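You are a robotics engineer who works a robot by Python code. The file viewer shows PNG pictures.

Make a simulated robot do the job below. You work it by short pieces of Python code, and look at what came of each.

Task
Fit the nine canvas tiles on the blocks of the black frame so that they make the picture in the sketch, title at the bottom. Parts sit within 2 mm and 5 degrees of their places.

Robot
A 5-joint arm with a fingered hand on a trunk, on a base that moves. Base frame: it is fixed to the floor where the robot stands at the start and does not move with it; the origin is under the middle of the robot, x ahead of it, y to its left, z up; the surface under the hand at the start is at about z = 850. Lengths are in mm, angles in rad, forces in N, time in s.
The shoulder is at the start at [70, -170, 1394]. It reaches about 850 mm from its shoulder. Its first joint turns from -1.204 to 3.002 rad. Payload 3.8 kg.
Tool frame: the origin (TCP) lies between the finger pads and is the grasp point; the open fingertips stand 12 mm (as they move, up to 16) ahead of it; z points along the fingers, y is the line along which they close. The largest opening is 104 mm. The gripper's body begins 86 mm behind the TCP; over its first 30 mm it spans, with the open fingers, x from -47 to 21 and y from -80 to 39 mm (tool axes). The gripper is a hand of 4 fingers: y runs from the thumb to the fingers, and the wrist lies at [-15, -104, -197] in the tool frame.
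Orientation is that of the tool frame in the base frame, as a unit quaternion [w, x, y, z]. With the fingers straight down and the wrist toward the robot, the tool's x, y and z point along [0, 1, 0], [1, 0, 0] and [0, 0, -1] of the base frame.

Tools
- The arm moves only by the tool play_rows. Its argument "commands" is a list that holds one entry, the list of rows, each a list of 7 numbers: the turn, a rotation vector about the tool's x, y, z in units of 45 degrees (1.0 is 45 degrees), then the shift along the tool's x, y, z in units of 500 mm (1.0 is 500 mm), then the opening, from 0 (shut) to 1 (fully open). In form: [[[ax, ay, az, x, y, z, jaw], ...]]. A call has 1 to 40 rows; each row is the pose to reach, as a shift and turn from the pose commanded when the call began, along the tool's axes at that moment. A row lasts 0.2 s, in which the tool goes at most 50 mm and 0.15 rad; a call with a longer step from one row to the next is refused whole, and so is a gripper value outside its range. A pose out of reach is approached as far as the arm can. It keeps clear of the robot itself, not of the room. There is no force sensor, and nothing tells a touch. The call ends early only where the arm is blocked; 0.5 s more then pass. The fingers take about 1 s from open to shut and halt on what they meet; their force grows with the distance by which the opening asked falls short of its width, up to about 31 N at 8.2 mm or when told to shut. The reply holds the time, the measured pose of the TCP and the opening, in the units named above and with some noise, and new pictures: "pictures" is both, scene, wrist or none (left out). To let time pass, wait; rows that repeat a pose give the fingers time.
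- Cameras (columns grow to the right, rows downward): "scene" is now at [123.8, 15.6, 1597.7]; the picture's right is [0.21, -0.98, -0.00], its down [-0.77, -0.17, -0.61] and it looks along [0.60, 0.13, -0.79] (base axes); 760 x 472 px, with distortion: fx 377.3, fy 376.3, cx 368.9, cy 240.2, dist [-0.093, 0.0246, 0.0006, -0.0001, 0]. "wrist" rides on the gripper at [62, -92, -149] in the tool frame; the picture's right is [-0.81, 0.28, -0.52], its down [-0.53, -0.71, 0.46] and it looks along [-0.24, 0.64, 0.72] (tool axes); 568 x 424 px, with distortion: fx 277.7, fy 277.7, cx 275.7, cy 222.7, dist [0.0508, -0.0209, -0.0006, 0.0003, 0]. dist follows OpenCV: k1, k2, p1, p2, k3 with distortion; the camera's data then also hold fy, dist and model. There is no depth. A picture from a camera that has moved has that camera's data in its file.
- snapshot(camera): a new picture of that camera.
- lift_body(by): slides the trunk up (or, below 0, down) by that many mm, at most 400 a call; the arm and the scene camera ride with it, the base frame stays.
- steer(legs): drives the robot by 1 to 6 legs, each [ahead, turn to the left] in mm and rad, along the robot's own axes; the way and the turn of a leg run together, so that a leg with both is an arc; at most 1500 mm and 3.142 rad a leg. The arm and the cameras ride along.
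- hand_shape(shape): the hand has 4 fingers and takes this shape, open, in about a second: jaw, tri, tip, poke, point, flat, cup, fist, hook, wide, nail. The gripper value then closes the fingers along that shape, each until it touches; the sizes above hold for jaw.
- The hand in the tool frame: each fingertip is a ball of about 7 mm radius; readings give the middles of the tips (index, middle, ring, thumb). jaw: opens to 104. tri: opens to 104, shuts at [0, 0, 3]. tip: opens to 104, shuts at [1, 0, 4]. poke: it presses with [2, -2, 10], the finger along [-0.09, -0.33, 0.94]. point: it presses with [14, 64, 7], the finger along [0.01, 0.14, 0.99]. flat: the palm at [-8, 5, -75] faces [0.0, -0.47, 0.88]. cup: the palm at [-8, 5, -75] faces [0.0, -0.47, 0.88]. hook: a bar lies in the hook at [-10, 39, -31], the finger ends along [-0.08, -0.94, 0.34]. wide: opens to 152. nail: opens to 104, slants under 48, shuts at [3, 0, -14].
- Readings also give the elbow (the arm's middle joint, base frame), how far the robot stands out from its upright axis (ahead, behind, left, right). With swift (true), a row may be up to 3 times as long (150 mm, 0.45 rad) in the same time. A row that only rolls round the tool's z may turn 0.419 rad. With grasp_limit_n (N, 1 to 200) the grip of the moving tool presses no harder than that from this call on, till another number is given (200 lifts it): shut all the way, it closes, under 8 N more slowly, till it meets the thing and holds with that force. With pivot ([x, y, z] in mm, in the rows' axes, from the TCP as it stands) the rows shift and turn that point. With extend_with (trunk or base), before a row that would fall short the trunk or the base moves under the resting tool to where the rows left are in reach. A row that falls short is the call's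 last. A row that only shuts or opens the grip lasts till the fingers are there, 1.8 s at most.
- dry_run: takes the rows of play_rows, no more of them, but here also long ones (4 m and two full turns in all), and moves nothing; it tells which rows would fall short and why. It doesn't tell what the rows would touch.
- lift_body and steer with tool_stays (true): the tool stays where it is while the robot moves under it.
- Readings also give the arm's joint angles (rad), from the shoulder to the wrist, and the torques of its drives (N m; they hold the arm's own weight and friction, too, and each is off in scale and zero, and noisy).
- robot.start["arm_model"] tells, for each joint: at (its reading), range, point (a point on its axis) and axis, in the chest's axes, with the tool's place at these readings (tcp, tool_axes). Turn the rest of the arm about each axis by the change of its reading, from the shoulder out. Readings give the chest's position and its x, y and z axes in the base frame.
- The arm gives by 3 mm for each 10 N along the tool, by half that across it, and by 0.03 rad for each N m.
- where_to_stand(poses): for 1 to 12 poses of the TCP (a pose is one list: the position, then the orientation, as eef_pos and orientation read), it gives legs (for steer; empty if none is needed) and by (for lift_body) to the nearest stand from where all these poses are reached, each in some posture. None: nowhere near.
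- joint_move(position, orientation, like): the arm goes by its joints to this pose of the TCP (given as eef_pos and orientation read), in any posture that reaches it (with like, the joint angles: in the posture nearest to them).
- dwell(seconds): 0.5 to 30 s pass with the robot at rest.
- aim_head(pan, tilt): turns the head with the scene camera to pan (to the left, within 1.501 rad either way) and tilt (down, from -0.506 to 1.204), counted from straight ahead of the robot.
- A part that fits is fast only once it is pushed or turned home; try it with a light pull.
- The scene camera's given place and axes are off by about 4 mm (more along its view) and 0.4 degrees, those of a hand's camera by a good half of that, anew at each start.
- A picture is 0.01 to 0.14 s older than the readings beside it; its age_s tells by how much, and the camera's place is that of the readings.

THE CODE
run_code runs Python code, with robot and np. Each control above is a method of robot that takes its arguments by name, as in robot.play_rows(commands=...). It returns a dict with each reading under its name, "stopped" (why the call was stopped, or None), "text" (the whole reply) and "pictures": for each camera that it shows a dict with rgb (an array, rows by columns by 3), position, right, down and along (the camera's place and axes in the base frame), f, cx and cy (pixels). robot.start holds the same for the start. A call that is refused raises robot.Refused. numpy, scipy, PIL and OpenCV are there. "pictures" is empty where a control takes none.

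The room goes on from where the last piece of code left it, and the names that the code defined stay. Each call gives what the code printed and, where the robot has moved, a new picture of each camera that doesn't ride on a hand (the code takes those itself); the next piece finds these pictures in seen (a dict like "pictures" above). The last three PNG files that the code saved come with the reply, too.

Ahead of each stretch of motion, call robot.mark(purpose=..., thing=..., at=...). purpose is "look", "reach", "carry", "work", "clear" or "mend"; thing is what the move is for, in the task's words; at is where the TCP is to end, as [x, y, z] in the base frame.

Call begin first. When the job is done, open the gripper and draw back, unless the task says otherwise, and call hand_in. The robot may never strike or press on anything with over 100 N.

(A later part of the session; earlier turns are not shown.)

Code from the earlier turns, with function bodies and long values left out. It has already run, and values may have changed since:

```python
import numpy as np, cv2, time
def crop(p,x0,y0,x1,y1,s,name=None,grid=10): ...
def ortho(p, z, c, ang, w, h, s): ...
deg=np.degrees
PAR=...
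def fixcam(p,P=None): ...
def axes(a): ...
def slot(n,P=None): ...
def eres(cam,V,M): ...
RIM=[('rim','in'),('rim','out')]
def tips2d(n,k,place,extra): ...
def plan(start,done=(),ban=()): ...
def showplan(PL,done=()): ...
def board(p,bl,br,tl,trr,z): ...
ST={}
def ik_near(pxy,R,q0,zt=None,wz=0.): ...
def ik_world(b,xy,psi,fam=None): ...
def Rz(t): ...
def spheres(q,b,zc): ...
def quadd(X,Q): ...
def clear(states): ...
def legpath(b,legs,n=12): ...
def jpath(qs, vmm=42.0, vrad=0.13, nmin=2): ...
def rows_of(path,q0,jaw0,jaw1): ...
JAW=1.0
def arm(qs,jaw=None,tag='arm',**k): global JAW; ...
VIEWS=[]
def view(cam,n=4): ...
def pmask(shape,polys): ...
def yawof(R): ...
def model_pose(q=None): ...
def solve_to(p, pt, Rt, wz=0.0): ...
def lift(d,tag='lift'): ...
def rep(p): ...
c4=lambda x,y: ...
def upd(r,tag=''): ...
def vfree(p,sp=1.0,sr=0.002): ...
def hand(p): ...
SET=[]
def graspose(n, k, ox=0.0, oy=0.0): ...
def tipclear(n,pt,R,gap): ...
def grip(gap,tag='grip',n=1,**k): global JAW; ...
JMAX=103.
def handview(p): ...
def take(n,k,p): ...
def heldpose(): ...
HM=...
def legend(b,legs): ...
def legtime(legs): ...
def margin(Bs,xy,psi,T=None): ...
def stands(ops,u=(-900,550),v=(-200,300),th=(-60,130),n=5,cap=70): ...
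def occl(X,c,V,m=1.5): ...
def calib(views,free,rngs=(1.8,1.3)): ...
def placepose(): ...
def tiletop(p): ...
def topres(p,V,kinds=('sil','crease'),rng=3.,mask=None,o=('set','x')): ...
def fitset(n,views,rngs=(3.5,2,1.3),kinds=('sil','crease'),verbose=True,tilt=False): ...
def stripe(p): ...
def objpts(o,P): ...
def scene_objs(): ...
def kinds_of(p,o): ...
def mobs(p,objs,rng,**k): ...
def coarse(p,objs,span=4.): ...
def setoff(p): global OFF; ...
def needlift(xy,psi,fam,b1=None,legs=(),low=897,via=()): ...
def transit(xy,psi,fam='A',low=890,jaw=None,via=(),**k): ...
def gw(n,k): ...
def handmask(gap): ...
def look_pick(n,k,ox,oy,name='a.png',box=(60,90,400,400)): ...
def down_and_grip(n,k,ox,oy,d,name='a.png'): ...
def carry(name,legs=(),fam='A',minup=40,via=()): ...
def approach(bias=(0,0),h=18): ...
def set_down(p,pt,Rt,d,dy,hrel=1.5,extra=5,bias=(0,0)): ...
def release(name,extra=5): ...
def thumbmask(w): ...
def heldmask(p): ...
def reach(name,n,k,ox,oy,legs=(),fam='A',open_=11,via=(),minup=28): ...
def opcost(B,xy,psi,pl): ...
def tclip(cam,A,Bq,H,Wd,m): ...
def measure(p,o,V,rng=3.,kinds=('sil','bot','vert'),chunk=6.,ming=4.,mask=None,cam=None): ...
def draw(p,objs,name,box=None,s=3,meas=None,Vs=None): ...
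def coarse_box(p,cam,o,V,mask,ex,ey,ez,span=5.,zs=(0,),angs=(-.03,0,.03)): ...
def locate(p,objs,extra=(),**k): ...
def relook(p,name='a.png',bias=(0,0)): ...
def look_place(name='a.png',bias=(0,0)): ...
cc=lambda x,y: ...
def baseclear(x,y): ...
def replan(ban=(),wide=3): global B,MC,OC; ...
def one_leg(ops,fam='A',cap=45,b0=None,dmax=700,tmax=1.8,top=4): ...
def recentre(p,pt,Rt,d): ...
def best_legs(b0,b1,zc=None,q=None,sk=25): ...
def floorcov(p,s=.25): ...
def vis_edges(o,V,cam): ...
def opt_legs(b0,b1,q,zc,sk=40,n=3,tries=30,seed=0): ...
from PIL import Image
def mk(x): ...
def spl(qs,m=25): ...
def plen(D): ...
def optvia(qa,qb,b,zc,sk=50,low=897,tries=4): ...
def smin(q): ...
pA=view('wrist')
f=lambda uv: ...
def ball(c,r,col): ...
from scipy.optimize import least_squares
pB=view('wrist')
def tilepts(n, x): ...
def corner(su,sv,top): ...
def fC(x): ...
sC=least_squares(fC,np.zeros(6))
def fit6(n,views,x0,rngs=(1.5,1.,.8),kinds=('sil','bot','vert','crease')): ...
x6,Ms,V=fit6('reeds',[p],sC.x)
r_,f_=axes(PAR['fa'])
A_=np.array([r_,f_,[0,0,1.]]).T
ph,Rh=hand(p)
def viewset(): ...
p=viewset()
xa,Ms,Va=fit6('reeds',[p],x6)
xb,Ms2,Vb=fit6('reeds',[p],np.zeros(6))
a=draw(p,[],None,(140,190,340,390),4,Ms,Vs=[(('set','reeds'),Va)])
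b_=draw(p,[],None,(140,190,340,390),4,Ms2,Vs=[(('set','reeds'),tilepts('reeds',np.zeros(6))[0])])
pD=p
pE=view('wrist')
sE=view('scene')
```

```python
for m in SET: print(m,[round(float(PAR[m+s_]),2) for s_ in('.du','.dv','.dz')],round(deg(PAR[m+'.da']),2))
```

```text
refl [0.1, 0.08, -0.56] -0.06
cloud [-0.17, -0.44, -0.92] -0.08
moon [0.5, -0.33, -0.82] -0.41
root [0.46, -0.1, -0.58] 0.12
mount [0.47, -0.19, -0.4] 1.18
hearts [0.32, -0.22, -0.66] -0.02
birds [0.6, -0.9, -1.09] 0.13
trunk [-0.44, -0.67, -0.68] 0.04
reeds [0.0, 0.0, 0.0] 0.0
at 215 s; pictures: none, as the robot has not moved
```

```python
for m in SET:
    for s_ in('.du','.dv','.da'): PAR[m+s_]=0.
    PAR[m+'.dz']=-.5
# average a few still pictures for less grain
def avg(cam,N=5):
    vs=[view(cam) for _ in range(N)]; v=vs[0]; v['rgb']=np.mean([u['rgb'] for u in vs],0).astype(np.float32); return v
sF=avg('scene'); sF['mask']=np.zeros(sF['rgb'].shape[:2],bool); sF['hmask']=sF['mask']
pE['mask']=pE['hmask']=handmask(104); pA['mask']=pA['hmask']=handmask(77)
pB['mask']=pB['hmask']=HM[50].copy(); pB['mask'][180:380,160:360]=True
for v in(pE,pA,sF): locate(v,[o for o in scene_objs() if not(v is pA and o[1]=='reeds')])
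def fitm(n,views,kinds=('sil','crease')):
    x=np.array([0,0,-.5,0,0,0.]); o=('set',n)
    for rng in(2.2,1.3,1.):
        V=tilepts(n,x)[0]; Ms=[]; cams=[fixcam(v) for v in views]
        for v,c_ in zip(views,cams):
            M=measure(v,o,V,rng,mask=v['mask'],chunk=4.,kinds=kinds)
            if len(M):
                X=V[M[:,0].astype(int)]*(1-M[:,2:3])+V[M[:,1].astype(int)]*M[:,2:3]; bad=np.zeros(len(M),bool)
                for m in SET:
                    if m!=n: bad|=occl(X,c_['position'],objpts(('set',m),PAR))
                M=M[~bad]
            Ms.append(M)
        def f(y):
            V=tilepts(n,y)[0]; E=[np.clip(M[:,7]/15,.3,1)*np.sign(e)*np.sqrt(.1225*np.log1p((e/.35)**2))/.5 for c_,M in zip(cams,Ms) if len(M) for e in[eres(c_,V,M)]]
            return np.r_[np.concatenate(E),y/[4,4,4,8,8,5]]
        s=least_squares(f,x); x=s.x
    sd=np.sqrt(np.diag(np.linalg.inv(s.jac.T@s.jac)))
    print(f'{n:7s} n={[len(M) for M in Ms]} du,dv,dz={x[:3].round(2)} ±{sd[:3].round(1)} rot={x[3:].round(2)} ±{sd[3:].round(1)}'); return x
for m in SET:
    vs=[sF,pE]+([pA] if m in('root','trunk','hearts') else [])+([pD] if m in('refl','reeds','birds','mount','trunk') else [])+([pB] if m in('hearts','cloud') else [])
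    fitm(m,vs)
top=ortho(fixcam(sF),PAR['zp']+PAR['T']-.5,(PAR['fx'],PAR['fy']),PAR['fa'],330,270,2.6)
sk=seen['scene']
Image.fromarray(np.clip(top*1.25,0,255).astype(np.uint8)).save('a.png')
draw(sF,[('set',m) for m in SET]+RIM,'b.png',(325,210,500,360),7)
draw(pE,[('set',m) for m in SET]+RIM,'c.png',(0,230,270,424),5);
```

```text
locate n=282 med=0.18 coarse=[-0.  -0.8 -0. ] v86.0=0.18, v86.1=-0.87, v86.2=0.12, v86.3=-0.03, v86.4=0.06, v86.5=-0.02
  locate n=173 med=0.17 coarse=[ 0.8 -1.6 -0. ] v73.0=0.28, v73.1=-0.86, v73.2=1.22, v73.3=-0.10, v73.4=0.02, v73.5=-0.04
  locate n=141 med=0.13 coarse=[ 0.8 -1.6 -0. ] v88.0=0.45, v88.1=0.01, v88.2=-0.45, v88.3=-0.05, v88.4=0.03, v88.5=-0.04
refl    n=[18, 51, 98] du,dv,dz=[ 0.38  0.25 -0.65] ±[0.1 0.1 0.2] rot=[ 0.18  0.2  -0.26] ±[0.2 0.3 0.1]
cloud   n=[12, 0, 0] du,dv,dz=[-0.28 -0.9  -0.34] ±[1.7 2.2 3. ] rot=[0.03 2.35 0.53] ±[2.  2.6 2.2]
moon    n=[16, 13] du,dv,dz=[-0.1   0.01 -1.89] ±[0.6 0.5 0.7] rot=[ 1.44  0.66 -0.35] ±[1.5 1.8 0.4]
root    n=[12, 14, 36] du,dv,dz=[-0.68  0.42 -1.28] ±[0.5 0.5 0.8] rot=[0.02 2.76 0.21] ±[1.9 1.2 0.5]
mount   n=[10, 43, 53] du,dv,dz=[-0.01 -0.3   0.58] ±[0.2 0.3 0.5] rot=[-1.1   0.6   1.07] ±[1.1 0.7 0.2]
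hearts  n=[20, 0, 43, 20] du,dv,dz=[ 0.45 -0.01 -0.24] ±[0.2 0.4 0.6] rot=[1.16 2.68 1.  ] ±[1.  0.9 0.3]
birds   n=[22, 59, 91] du,dv,dz=[0.51 0.14 0.23] ±[0.1 0.2 0.3] rot=[ 0.01 -0.61  0.02] ±[0.9 0.4 0.1]
trunk   n=[15, 16, 43, 31] du,dv,dz=[-0.57 -0.23  0.  ] ±[0.3 0.3 0.4] rot=[ 1.69  1.38 -0.43] ±[1.1 0.5 0.2]
reeds   n=[16, 55, 51] du,dv,dz=[ 0.52 -0.08  0.17] ±[0.2 0.2 0.4] rot=[ 0.26  0.59 -0.33] ±[0.3 0.5 0.2]
at 222 s; pictures: a.png, b.png, c.png
```

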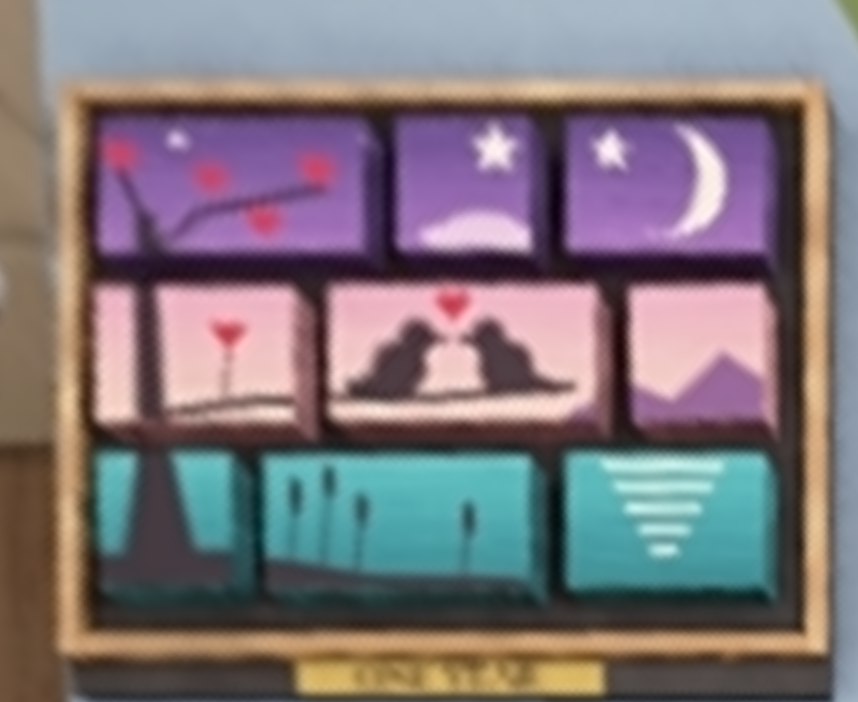

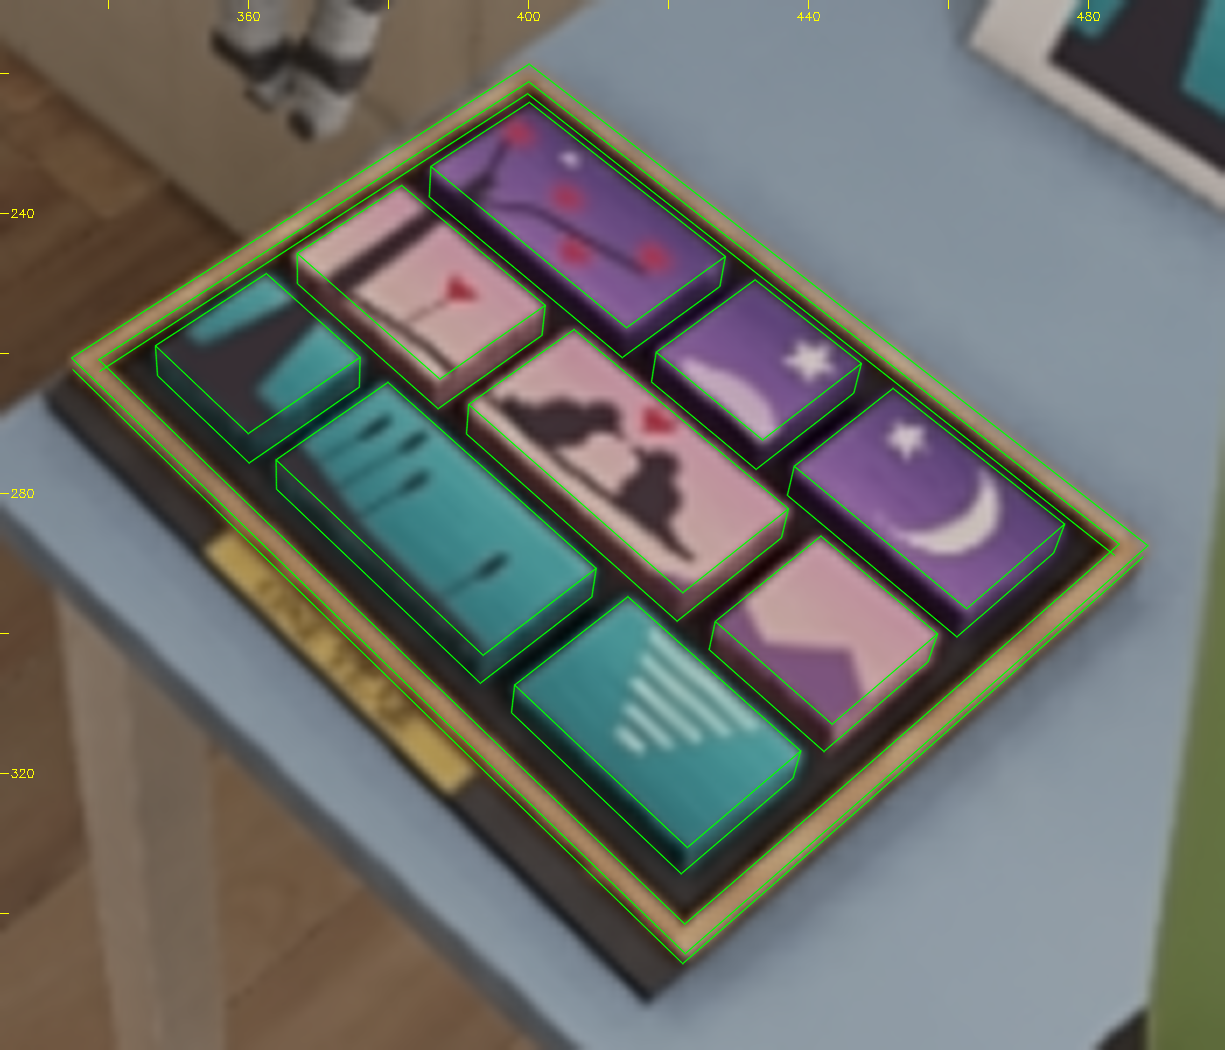

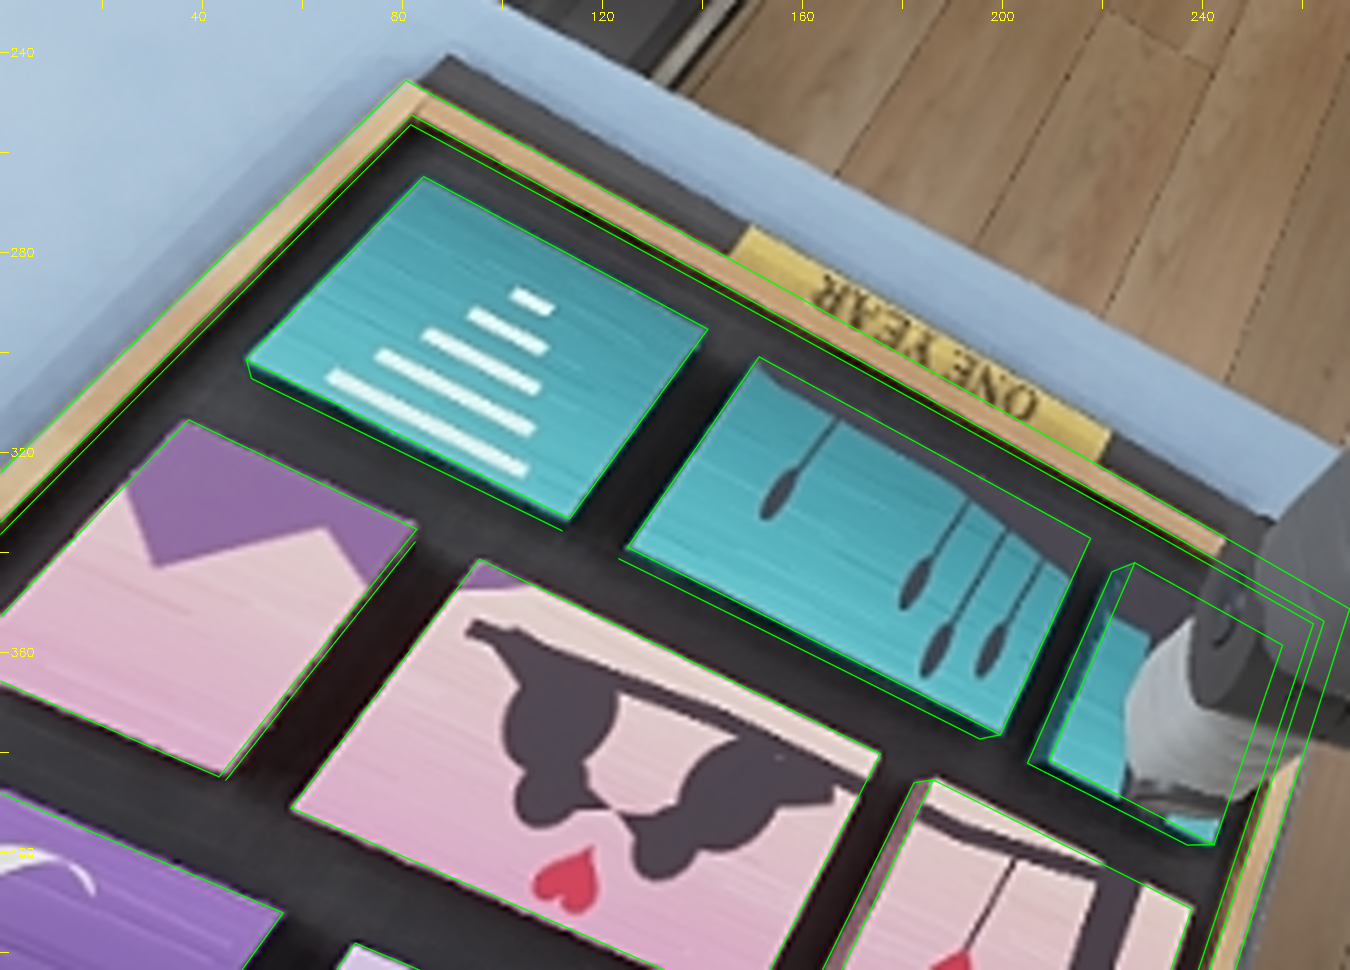

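```python
L_=[k_ for k_,v in globals().items() if isinstance(v,list) and len(v)>20 and isinstance(v[-1],dict) and 'rgb' in v[-1]]; print(L_)
VS=globals()[L_[0]]
for i,v in enumerate(VS):
    if i>=48: 
        try: print(i,v['cam'],hand(v)[0].round(0) if v['cam']=='wrist' else '', [o for o in v.get('objs',[]) if o[1]=='hearts'])
        except Exception as e: print(i,'err',e)
```

```text
['VIEWS']
48 wrist [579.  42. 901.] [('tile', 'hearts'), ('block', 'hearts')]
49 wrist [581.  42. 880.] [('tile', 'hearts'), ('block', 'hearts')]
50 wrist [581.  42. 879.] [('tile', 'hearts'), ('block', 'hearts')]
51 wrist [ 451. -103.  919.] [('tile', 'hearts'), ('block', 'hearts')]
52 wrist [ 451. -102.  869.] [('tile', 'hearts'), ('block', 'hearts')]
53 wrist [ 450. -101.  868.] []
54 wrist [709. 179. 960.] [('block', 'hearts')]
55 wrist [709. 179. 902.] [('block', 'hearts')]
56 wrist [712. 179. 880.] [('block', 'hearts')]
57 wrist [711. 179. 880.] [('set', 'hearts')]
58 scene  []
59 wrist [749. -59. 974.] [('set', 'hearts')]
60 wrist [749. -58. 869.] [('set', 'hearts')]
61 wrist [749. -61. 869.] []
62 wrist [616. 121. 988.] [('set', 'hearts')]
63 wrist [616. 121. 902.] [('set', 'hearts')]
64 wrist [614. 124. 884.] [('set', 'hearts')]
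65 wrist [614. 124. 883.] [('set', 'hearts')]
66 wrist [479. -26. 913.] [('set', 'hearts')]
67 wrist [479. -26. 869.] [('set', 'hearts')]
68 wrist [478. -27. 867.] []
69 wrist [656. 219. 932.] [('set', 'hearts')]
70 wrist [655. 219. 901.] [('set', 'hearts')]
71 wrist [656. 221. 883.] [('set', 'hearts')]
72 wrist [656. 221. 883.] [('set', 'hearts')]
73 wrist [ 656.  221. 1133.] [('set', 'hearts')]
74 scene  []
75 wrist [782.  70. 923.] [('set', 'hearts')]
76 wrist [781.  70. 871.] [('set', 'hearts')]
77 wrist [782.  70. 867.] [('set', 'hearts')]
78 wrist [784.  68. 864.] []
79 wrist [783.  68. 919.] []
80 wrist [ 566.  175. 1180.] [('set', 'hearts')]
81 wrist [565. 174. 898.] [('set', 'hearts')]
82 wrist [565. 175. 878.] [('set', 'hearts')]
83 wrist [565. 175. 878.] [('set', 'hearts')]
84 scene  []
85 wrist [565. 175. 901.] [('set', 'hearts')]
86 wrist [ 566.  176. 1121.] [('set', 'hearts')]
87 scene  []
88 scene  [('set', 'hearts')]
89 scene  []
90 scene  []
91 scene  []
92 scene  []
at 222 s; pictures: none, as the robot has not moved
```

```python
for i in(57,62,63,69,70,72,75,76,77,80): 
    v=VIEWS[i]
    if 'mask' not in v: v['mask']=v['hmask']
for m,ids in(('hearts',(57,62,63,69,70,72,75,73)),('hearts',(57,62,70,73)),('cloud',(57,62,63,65,75)),('moon',(62,63,65,86)),('root',(69,70,72,80,73))):
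    vs=[VIEWS[i] for i in ids]
    if m=='hearts': VIEWS[57]['mask']=VIEWS[57]['hmask']
    fitm(m,vs+[sF])
ims=[draw(VIEWS[73],[('set',m) for m in('hearts','trunk','root','birds')]+RIM,None,(90,260,270,424),4.5),draw(VIEWS[57],[('set',m) for m in('hearts','cloud')]+RIM,None,(150,180,350,384),3.6)]
H_=min(i.shape[0] for i in ims); Image.fromarray(np.hstack([i[:H_] for i in ims])).save('a.png')
```

```text
hearts  n=[51, 32, 38, 16, 23, 29, 41, 39, 19] du,dv,dz=[ 0.4  -0.04 -0.87] ±[0.1 0.  0.1] rot=[0.22 0.2  0.11] ±[0.1 0.1 0.1]
hearts  n=[51, 32, 23, 40, 19] du,dv,dz=[ 0.27 -0.09 -0.82] ±[0.1 0.1 0.1] rot=[0.27 0.29 0.14] ±[0.2 0.2 0.1]
cloud   n=[34, 46, 41, 40, 0, 12] du,dv,dz=[-0.23 -0.43 -0.59] ±[0.1 0.1 0.1] rot=[0.28 1.   0.05] ±[0.3 0.2 0.1]
moon    n=[88, 87, 107, 13, 16] du,dv,dz=[ 0.33 -0.54 -0.25] ±[0.1 0.1 0.2] rot=[-0.73  0.56 -0.7 ] ±[0.5 0.4 0.1]
root    n=[58, 64, 69, 29, 36, 12] du,dv,dz=[ 0.14  0.28 -0.82] ±[0.2 0.1 0.2] rot=[-0.15  0.67  0.48] ±[0.4 0.2 0.2]
at 222 s; pictures: a.png
```

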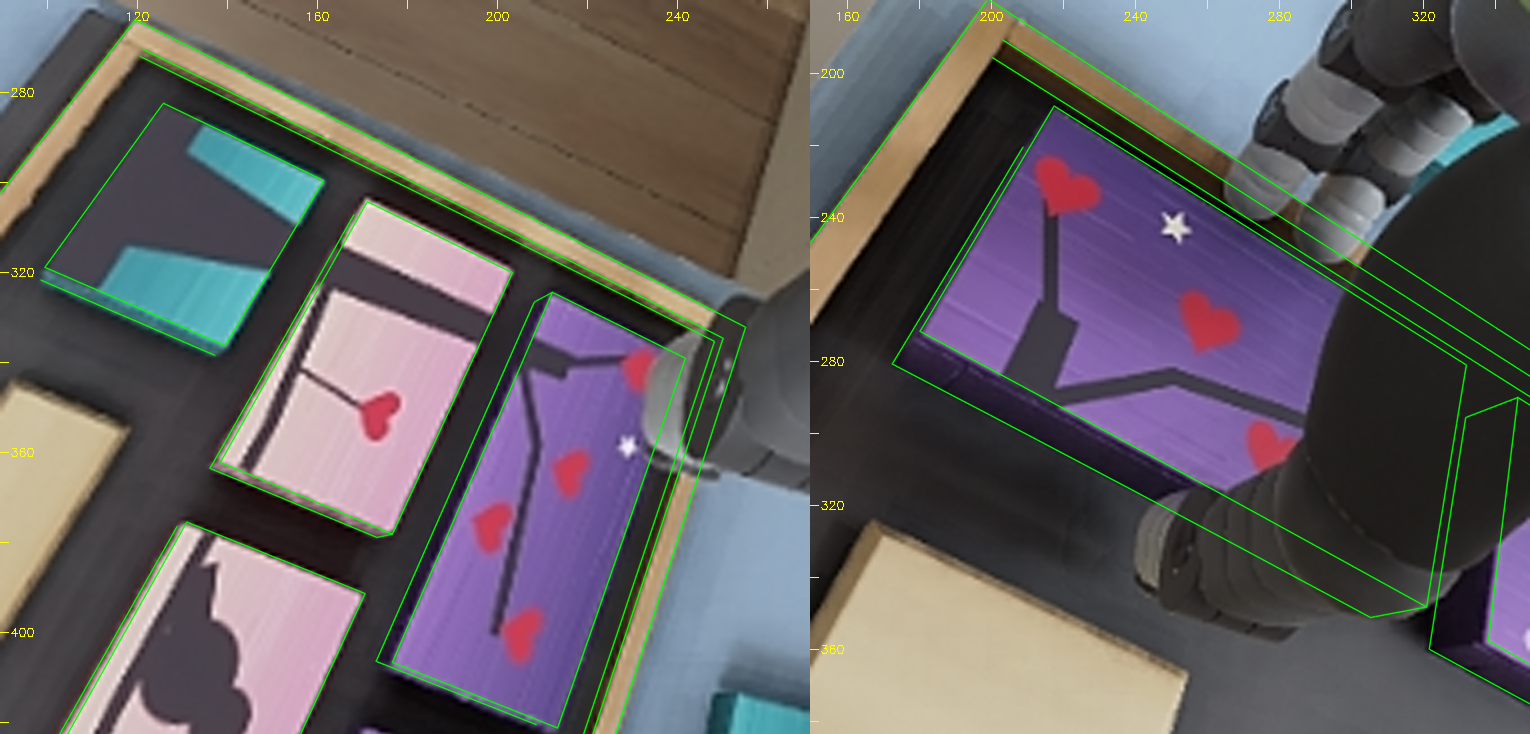

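Request:
hand_in()

```text
Handed in.
```

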